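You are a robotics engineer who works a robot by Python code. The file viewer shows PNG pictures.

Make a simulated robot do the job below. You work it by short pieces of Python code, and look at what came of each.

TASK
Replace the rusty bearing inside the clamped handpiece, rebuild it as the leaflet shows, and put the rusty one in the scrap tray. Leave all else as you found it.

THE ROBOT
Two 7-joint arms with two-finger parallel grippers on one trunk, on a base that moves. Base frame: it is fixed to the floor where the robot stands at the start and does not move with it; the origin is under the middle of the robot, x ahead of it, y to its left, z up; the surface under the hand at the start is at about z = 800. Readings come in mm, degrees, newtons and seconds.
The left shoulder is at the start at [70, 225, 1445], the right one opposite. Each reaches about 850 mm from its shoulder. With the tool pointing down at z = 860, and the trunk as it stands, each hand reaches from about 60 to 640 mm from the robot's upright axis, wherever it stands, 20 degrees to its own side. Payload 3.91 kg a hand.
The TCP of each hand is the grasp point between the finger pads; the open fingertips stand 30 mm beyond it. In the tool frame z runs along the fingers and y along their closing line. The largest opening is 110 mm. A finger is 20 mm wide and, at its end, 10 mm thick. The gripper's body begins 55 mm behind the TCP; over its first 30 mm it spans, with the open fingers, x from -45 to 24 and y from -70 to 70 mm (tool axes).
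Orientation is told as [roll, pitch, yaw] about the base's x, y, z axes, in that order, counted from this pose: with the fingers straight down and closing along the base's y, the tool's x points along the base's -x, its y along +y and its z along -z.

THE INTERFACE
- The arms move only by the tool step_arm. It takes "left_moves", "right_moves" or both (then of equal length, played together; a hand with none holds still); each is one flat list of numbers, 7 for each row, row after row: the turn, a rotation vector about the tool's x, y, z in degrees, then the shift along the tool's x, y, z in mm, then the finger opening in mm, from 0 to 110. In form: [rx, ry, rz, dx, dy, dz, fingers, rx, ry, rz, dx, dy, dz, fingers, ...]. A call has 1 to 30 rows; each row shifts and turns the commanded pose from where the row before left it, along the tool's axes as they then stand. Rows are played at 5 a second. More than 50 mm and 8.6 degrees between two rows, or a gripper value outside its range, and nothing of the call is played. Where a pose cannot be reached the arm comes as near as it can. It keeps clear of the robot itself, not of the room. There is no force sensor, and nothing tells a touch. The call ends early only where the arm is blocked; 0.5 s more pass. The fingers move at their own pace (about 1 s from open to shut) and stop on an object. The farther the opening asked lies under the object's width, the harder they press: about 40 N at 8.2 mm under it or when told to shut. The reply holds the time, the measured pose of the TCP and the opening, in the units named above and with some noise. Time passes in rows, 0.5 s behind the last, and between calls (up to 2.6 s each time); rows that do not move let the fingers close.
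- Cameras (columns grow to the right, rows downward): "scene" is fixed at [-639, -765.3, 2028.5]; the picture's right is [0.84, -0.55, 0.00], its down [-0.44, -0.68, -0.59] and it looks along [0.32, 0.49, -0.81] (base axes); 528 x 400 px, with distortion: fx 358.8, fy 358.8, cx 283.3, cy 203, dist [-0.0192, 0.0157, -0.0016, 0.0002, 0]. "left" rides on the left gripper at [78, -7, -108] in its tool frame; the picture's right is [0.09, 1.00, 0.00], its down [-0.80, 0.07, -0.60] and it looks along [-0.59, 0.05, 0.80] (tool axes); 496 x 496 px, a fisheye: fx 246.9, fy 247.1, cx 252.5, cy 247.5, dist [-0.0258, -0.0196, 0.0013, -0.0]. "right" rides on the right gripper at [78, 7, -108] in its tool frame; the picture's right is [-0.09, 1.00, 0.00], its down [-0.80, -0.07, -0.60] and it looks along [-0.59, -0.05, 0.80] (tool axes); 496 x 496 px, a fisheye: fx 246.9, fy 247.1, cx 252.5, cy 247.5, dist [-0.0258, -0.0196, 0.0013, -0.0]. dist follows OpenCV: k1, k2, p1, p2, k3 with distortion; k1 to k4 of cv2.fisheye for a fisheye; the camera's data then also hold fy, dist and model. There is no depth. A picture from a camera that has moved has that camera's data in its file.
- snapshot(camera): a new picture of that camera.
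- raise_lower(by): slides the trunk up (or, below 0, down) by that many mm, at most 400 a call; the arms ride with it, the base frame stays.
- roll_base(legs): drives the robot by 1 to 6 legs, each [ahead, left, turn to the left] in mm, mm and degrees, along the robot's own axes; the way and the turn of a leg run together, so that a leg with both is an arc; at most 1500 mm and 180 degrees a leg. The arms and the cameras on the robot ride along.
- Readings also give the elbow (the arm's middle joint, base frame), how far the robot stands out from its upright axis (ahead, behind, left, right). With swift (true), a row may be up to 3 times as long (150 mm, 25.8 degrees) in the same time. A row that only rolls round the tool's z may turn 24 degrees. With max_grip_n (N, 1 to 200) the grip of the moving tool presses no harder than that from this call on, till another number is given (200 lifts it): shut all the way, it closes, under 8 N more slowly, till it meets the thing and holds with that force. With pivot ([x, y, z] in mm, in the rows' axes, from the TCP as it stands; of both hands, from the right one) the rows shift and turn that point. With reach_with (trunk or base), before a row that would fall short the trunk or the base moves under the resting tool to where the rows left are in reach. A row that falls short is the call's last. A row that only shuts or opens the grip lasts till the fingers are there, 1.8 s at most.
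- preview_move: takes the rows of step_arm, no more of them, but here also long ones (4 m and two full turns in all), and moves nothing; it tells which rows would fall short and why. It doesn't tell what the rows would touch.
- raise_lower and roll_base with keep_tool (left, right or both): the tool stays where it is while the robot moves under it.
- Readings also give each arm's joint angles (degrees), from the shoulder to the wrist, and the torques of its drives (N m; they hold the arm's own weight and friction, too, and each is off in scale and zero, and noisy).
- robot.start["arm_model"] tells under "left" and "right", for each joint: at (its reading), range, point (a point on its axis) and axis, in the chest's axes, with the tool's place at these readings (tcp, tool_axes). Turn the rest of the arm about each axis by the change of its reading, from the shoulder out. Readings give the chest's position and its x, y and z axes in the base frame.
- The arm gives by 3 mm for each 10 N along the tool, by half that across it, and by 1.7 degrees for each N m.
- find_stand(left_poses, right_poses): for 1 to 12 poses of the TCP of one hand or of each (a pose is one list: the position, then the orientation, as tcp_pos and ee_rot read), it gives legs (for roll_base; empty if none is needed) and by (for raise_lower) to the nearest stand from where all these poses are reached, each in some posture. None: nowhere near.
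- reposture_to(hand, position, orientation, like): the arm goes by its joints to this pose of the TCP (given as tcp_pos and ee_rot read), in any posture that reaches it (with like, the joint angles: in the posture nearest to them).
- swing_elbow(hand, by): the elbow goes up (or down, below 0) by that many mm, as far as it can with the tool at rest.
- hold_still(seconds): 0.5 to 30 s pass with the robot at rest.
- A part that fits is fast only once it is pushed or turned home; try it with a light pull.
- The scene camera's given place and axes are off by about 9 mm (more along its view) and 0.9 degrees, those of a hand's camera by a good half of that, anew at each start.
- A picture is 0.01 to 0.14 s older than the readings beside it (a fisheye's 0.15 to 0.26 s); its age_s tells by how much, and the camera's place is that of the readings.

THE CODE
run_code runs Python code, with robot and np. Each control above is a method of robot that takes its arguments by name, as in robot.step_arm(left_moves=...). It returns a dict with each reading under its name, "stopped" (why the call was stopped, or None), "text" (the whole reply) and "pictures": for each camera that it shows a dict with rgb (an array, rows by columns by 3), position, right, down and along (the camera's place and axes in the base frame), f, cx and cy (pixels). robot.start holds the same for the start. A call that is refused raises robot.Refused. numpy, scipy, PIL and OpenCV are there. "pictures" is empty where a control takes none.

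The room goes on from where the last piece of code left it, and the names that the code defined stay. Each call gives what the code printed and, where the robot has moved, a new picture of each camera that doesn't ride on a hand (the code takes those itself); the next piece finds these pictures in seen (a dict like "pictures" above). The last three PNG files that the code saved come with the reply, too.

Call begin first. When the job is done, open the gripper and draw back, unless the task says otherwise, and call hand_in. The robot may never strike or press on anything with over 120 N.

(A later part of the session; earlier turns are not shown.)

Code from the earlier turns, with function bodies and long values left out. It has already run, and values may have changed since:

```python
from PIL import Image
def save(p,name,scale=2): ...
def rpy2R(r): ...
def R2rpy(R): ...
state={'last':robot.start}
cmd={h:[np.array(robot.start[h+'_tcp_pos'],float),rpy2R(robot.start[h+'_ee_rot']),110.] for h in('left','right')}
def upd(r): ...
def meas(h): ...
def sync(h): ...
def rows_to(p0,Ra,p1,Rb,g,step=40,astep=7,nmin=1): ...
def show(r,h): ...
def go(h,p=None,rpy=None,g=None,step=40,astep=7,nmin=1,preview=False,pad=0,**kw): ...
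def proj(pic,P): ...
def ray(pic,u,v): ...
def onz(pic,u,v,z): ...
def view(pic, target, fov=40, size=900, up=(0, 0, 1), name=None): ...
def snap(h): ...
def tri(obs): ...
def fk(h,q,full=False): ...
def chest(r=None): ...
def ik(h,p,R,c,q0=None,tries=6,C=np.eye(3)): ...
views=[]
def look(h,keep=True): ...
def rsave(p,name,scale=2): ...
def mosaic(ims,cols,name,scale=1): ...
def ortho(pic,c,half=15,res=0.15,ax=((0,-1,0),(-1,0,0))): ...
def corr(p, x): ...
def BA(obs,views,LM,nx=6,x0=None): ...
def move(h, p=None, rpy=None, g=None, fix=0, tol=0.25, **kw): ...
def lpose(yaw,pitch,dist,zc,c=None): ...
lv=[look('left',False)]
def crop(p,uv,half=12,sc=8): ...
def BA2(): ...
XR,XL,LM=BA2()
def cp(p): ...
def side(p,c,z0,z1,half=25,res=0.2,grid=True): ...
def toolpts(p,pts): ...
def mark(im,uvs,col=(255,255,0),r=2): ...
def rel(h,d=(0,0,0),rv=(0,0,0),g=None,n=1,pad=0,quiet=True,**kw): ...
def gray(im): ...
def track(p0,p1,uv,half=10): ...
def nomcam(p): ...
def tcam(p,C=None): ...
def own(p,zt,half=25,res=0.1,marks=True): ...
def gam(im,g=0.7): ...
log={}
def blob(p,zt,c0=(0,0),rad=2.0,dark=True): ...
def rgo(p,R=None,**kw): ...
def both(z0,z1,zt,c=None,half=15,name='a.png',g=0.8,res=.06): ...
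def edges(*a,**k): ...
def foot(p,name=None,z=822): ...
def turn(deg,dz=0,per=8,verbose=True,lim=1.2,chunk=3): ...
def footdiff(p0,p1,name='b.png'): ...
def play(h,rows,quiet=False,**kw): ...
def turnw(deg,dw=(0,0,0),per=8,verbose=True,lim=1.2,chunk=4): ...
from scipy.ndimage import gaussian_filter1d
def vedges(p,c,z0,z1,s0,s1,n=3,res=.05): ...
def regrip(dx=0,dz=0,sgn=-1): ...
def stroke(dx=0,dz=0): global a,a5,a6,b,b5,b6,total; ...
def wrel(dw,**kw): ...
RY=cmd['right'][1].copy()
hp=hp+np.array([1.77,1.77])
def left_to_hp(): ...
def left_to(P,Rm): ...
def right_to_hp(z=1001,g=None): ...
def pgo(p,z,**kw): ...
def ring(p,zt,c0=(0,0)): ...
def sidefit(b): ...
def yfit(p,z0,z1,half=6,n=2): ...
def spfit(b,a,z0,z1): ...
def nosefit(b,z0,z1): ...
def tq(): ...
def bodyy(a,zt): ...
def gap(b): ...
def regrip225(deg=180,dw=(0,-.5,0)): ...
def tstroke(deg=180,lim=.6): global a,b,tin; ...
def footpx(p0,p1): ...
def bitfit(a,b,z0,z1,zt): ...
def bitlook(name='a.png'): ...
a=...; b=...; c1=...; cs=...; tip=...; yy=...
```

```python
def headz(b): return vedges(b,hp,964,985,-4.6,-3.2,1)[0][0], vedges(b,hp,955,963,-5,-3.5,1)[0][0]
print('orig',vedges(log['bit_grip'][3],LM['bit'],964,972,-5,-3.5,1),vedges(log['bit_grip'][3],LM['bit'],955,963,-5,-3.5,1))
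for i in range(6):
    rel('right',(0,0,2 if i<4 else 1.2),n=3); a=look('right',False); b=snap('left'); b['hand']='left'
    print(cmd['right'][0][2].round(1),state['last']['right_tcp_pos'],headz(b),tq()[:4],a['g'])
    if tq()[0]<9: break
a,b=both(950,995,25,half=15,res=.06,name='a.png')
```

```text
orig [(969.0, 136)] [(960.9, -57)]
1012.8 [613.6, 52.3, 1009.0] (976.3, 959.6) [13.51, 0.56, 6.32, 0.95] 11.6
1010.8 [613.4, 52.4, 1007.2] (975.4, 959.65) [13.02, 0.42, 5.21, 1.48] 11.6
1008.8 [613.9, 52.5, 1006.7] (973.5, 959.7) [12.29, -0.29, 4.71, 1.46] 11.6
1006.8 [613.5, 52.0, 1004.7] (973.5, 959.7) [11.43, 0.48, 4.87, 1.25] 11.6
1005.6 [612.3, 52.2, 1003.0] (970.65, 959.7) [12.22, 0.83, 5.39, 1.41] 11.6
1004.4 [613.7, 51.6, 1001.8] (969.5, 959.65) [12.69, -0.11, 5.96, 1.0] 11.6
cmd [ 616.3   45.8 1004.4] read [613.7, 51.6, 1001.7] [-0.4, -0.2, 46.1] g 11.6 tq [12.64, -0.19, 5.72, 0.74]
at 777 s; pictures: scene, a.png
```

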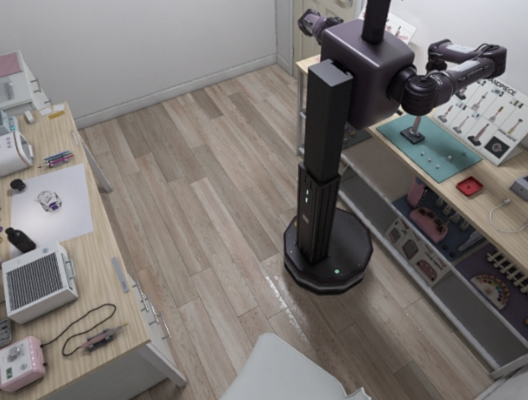

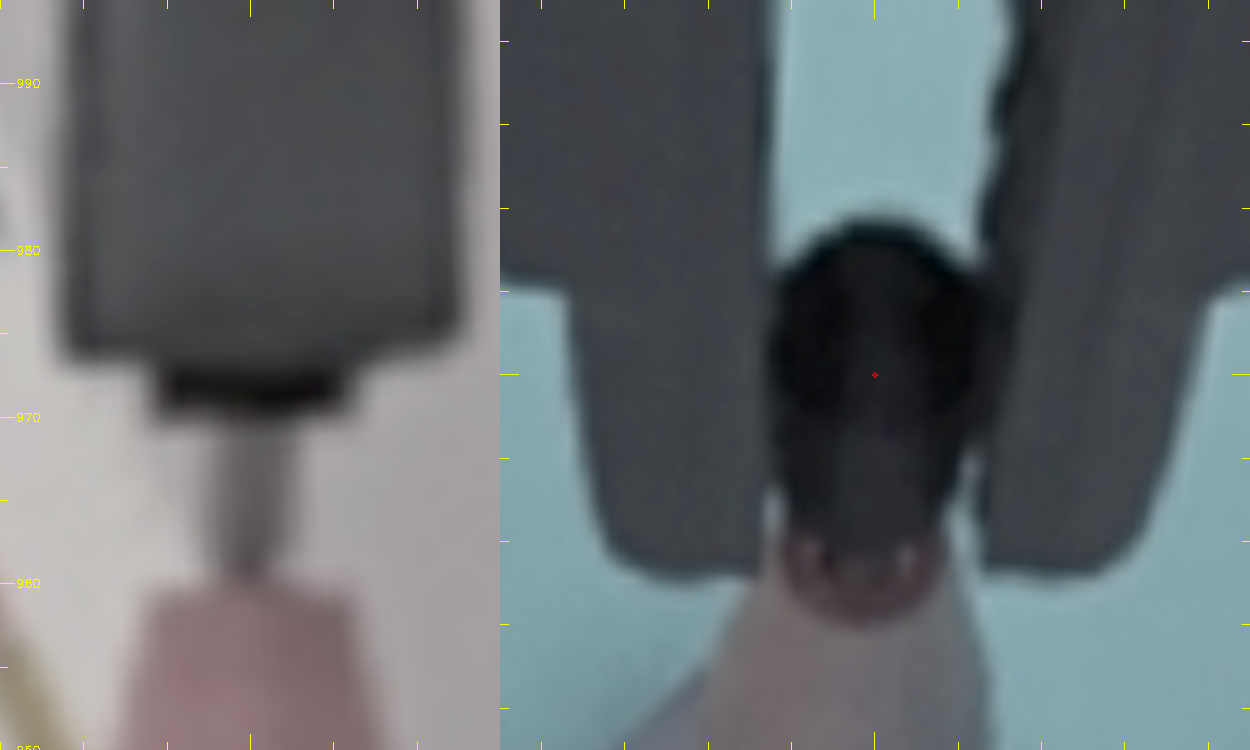

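```python
for i in range(4):
    rel('right',(0,0,1.2),n=2); a=look('right',False); b=snap('left'); b['hand']='left'
    print(cmd['right'][0][2].round(1),state['last']['right_tcp_pos'],headz(b),tq()[:4],a['g'])
    if tq()[0]<8.5: break
a,b=both(950,995,25,half=15,res=.06,name='a.png')
```

```text
1003.2 [613.1, 52.2, 1002.2] (969.5, 959.65) [12.64, 0.41, 4.89, 0.53] 11.6
1002.0 [613.0, 52.1, 1002.2] (969.5, 959.7) [11.11, 0.62, 3.7, 1.0] 11.6
1000.8 [613.1, 52.2, 1002.2] (968.5, 959.5) [10.62, 0.48, 3.72, 0.77] 11.6
999.6 [612.9, 52.3, 1002.1] (968.5, 959.55) [9.47, 0.3, 3.08, 1.9] 11.6
cmd [616.3  45.8 999.6] read [612.9, 52.3, 1002.1] [-0.3, -0.3, 46.3] g 11.6 tq [9.5, 0.03, 3.24, 1.72]
at 782 s; pictures: scene, a.png
```

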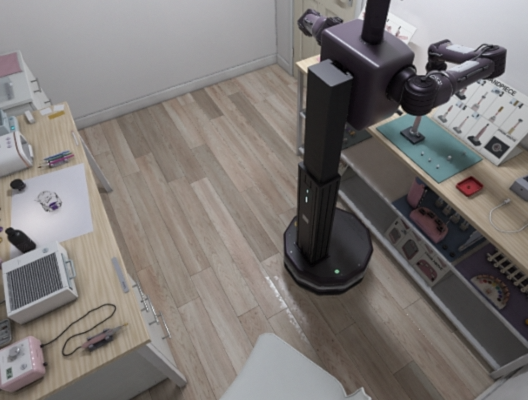

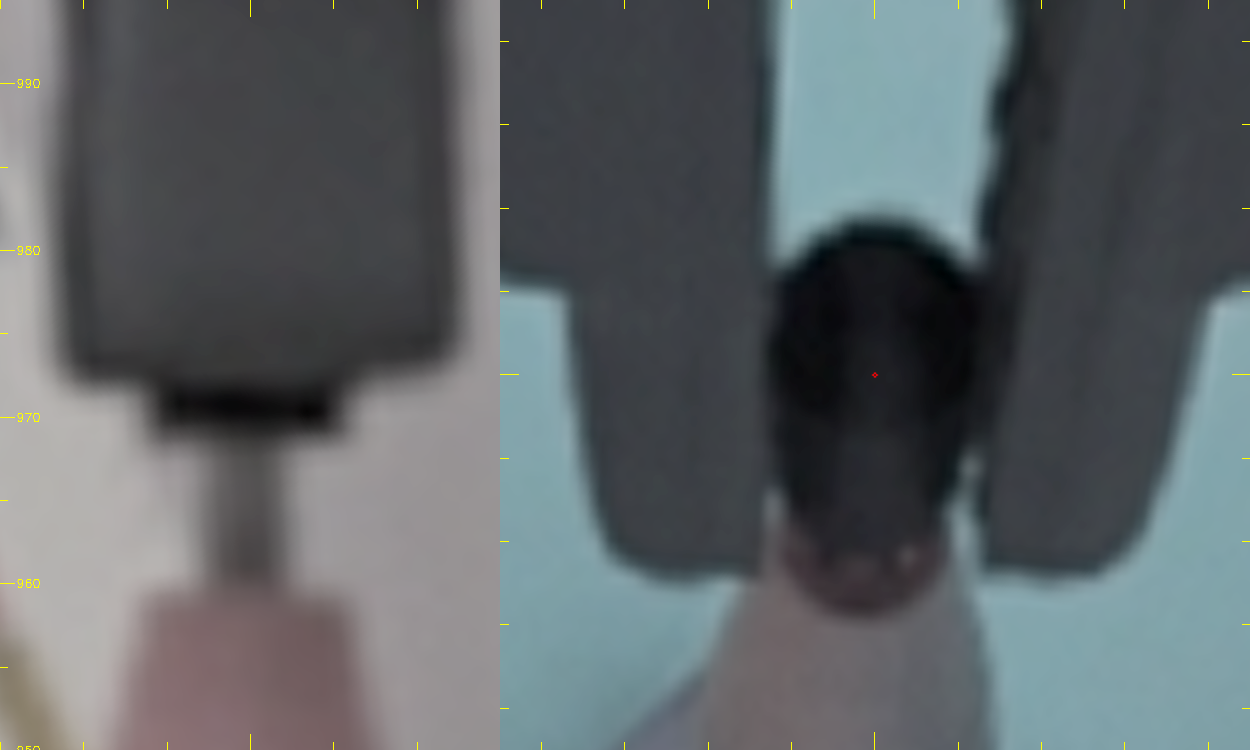

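```python
rel('right',(0,0,1.5),n=2); a2=look('right',False); b2=snap('left'); b2['hand']='left'
print(cmd['right'][0][2].round(1),state['last']['right_tcp_pos'],headz(b2),tq()[:4],track(a,a2,(251,190),8))
rel('right',(0,0,-5.5),n=4); a2=look('right',False); b2=snap('left'); b2['hand']='left'; print(cmd['right'][0][2].round(1),headz(b2),tq()[:4])
rel('right',g=40,pad=3); rel('right',(0,0,-45),n=6)
a,b=both(940,1000,60,half=15,res=.08,name='b.png'); print(headz(b))
mosaic([gam(side(lv[2],LM['bit'],875,995,20,.12)[0]),gam(side(lv[1],LM['bit'],875,995,20,.12)[0]),gam(side(b,hp,875,995,20,.12)[0])],3,'a.png')
```

```text
998.1 [612.8, 52.3, 1002.1] (968.55, 959.65) [7.92, -0.15, 1.85, 1.24] [-0.125 -0.125]
1003.6 (968.55, 959.6) [12.72, 1.32, 4.68, 1.31]
cmd [ 616.3   45.8 1048.6] read [613.6, 52.4, 1044.0] [-0.1, 0.0, 45.9] g 39.6 tq [15.0, 1.43, 5.97, 0.49]
(968.45, 959.5)
at 788 s; pictures: scene, b.png, a.png
```

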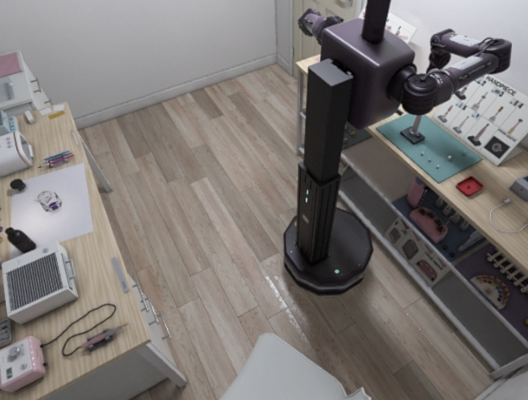

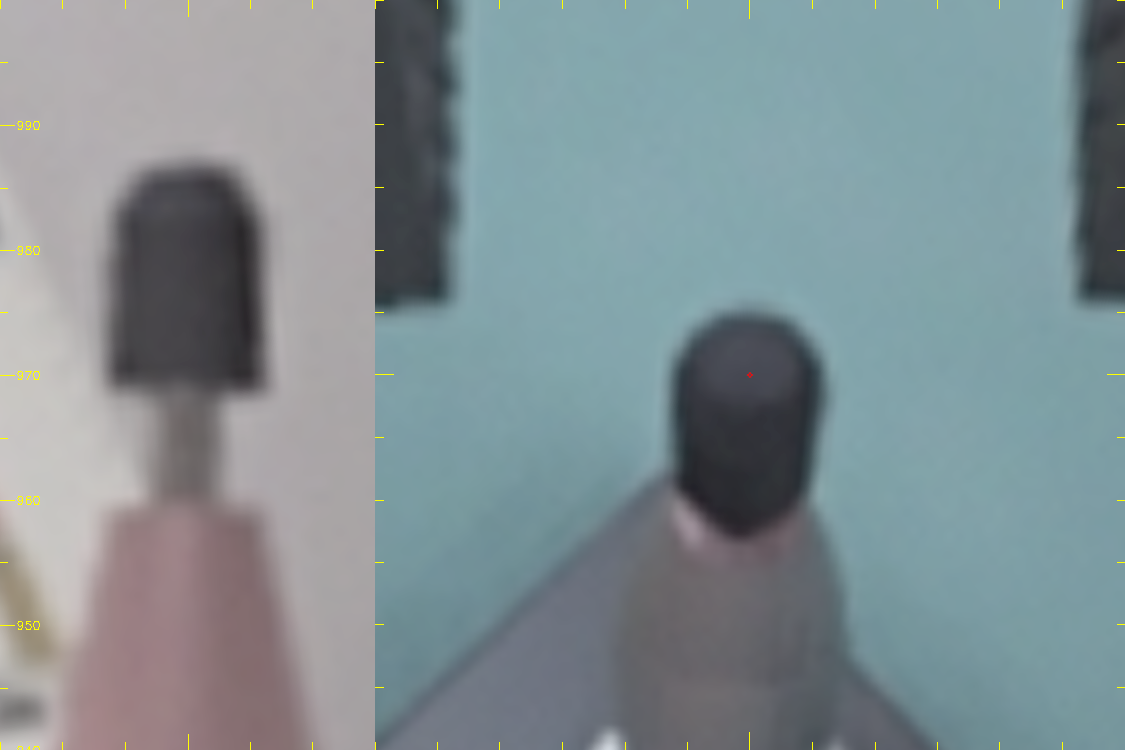

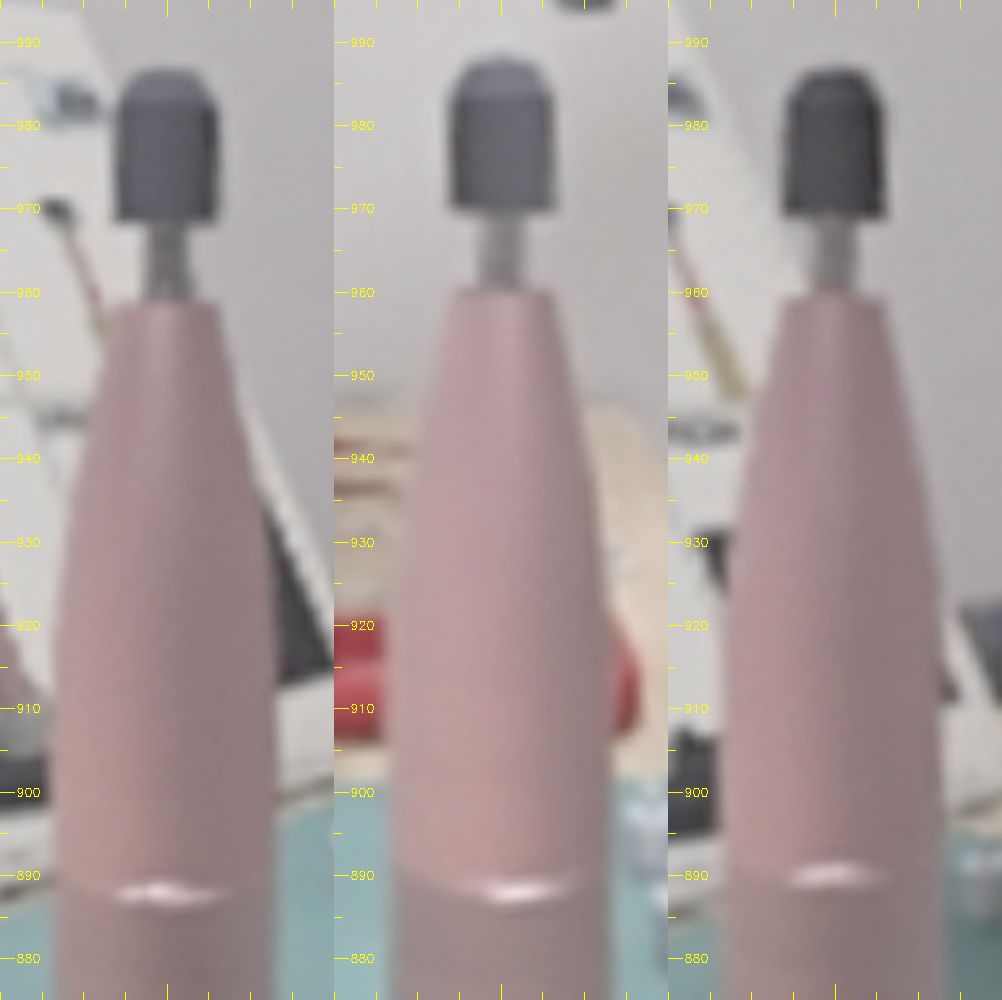

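```python
go('left',cmd['left'][0]+[-50,80,60],cmd['left'][1],step=25)
go('left',[500,290,1080],[0,-20,-30])
p=cmd['right'][0]; go('right',[p[0],p[1],1080],RY,g=110,quiet=True,max_grip_n=200)
go('right',[590,-185,1030],RY,step=30)
fa=look('right',False); fl=look('left',False)
mosaic([ortho(cp(views[0]),[620,-120,812],300,.6)[250:750],ortho(cp(fa),[620,-120,812],300,.6)[250:750]],1,'a.png'); rsave(fl,'b.png')
go('right',[520,-230,1090],RY,step=30)
```

```text
left t 789.8 pos [513.6, 235.1, 1029.1] rot [-0.8, -57.8, -44.5] grip 110.1 stopped None
left t 791.5 pos [500.8, 290.9, 1079.2] rot [-0.3, -20.2, -30.2] grip 110.1 stopped None
right t 795.5 pos [586.8, -177.5, 1025.0] rot [-0.2, 0.0, 45.8] grip 109.9 stopped None
right t 798.0 pos [517.9, -224.0, 1084.7] rot [-0.2, 0.0, 45.8] grip 109.9 stopped None
at 798 s; pictures: scene, a.png, b.png
```

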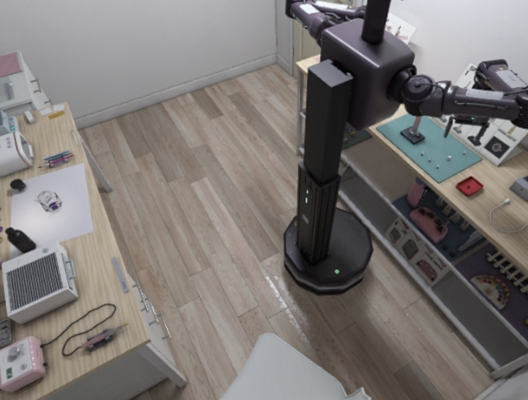

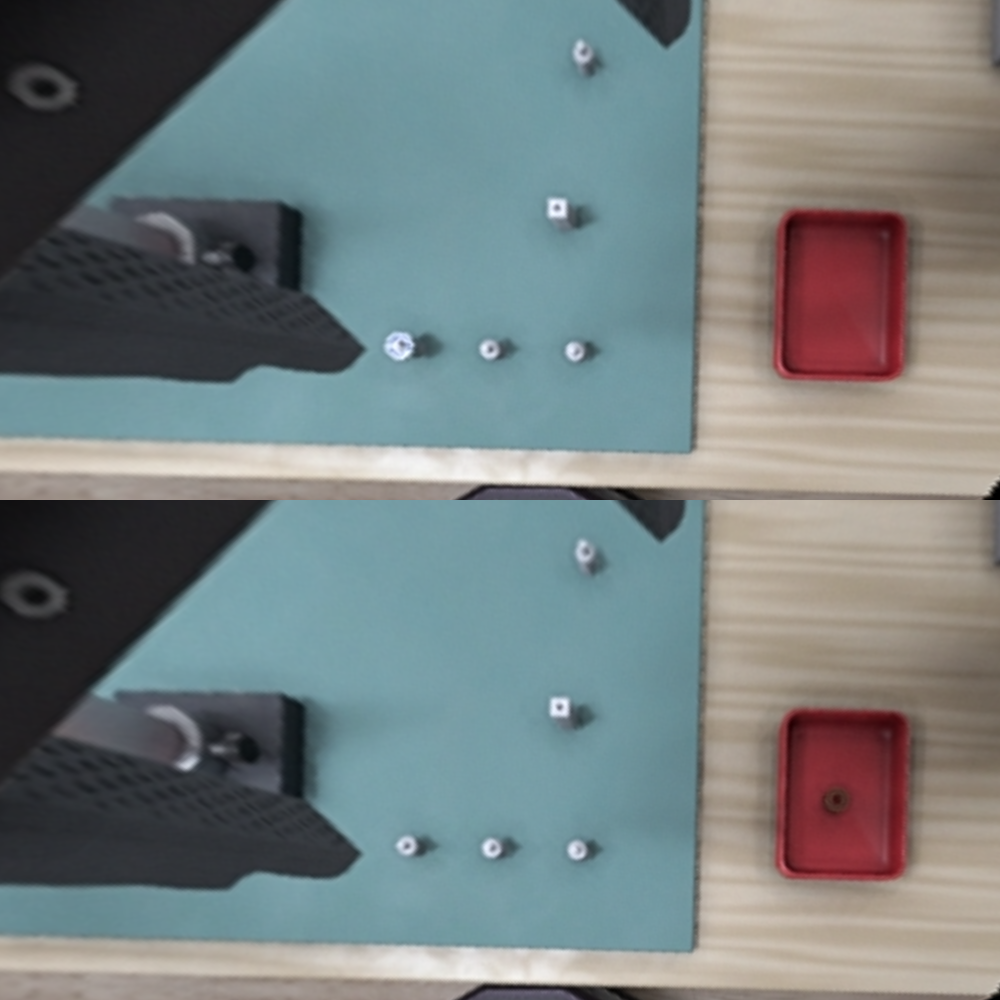

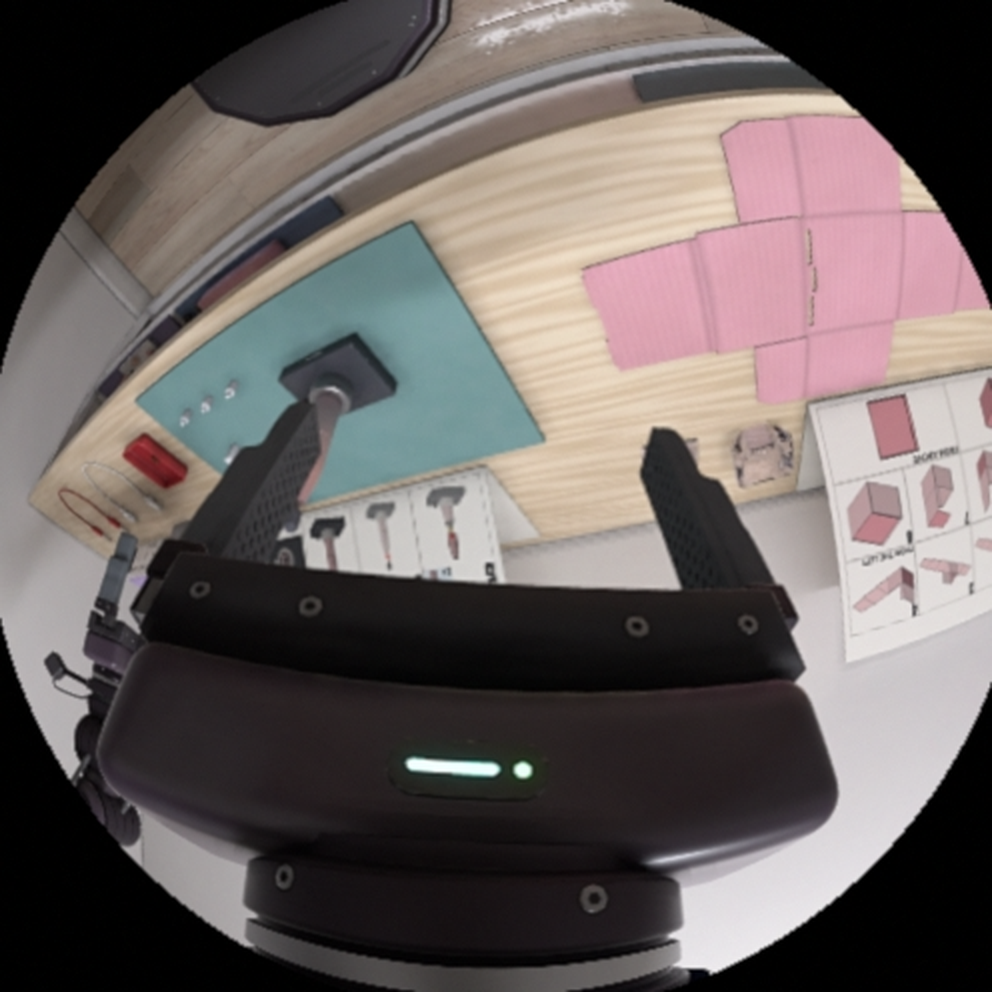

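Request:
hand_in()

```text
Handed in.
```

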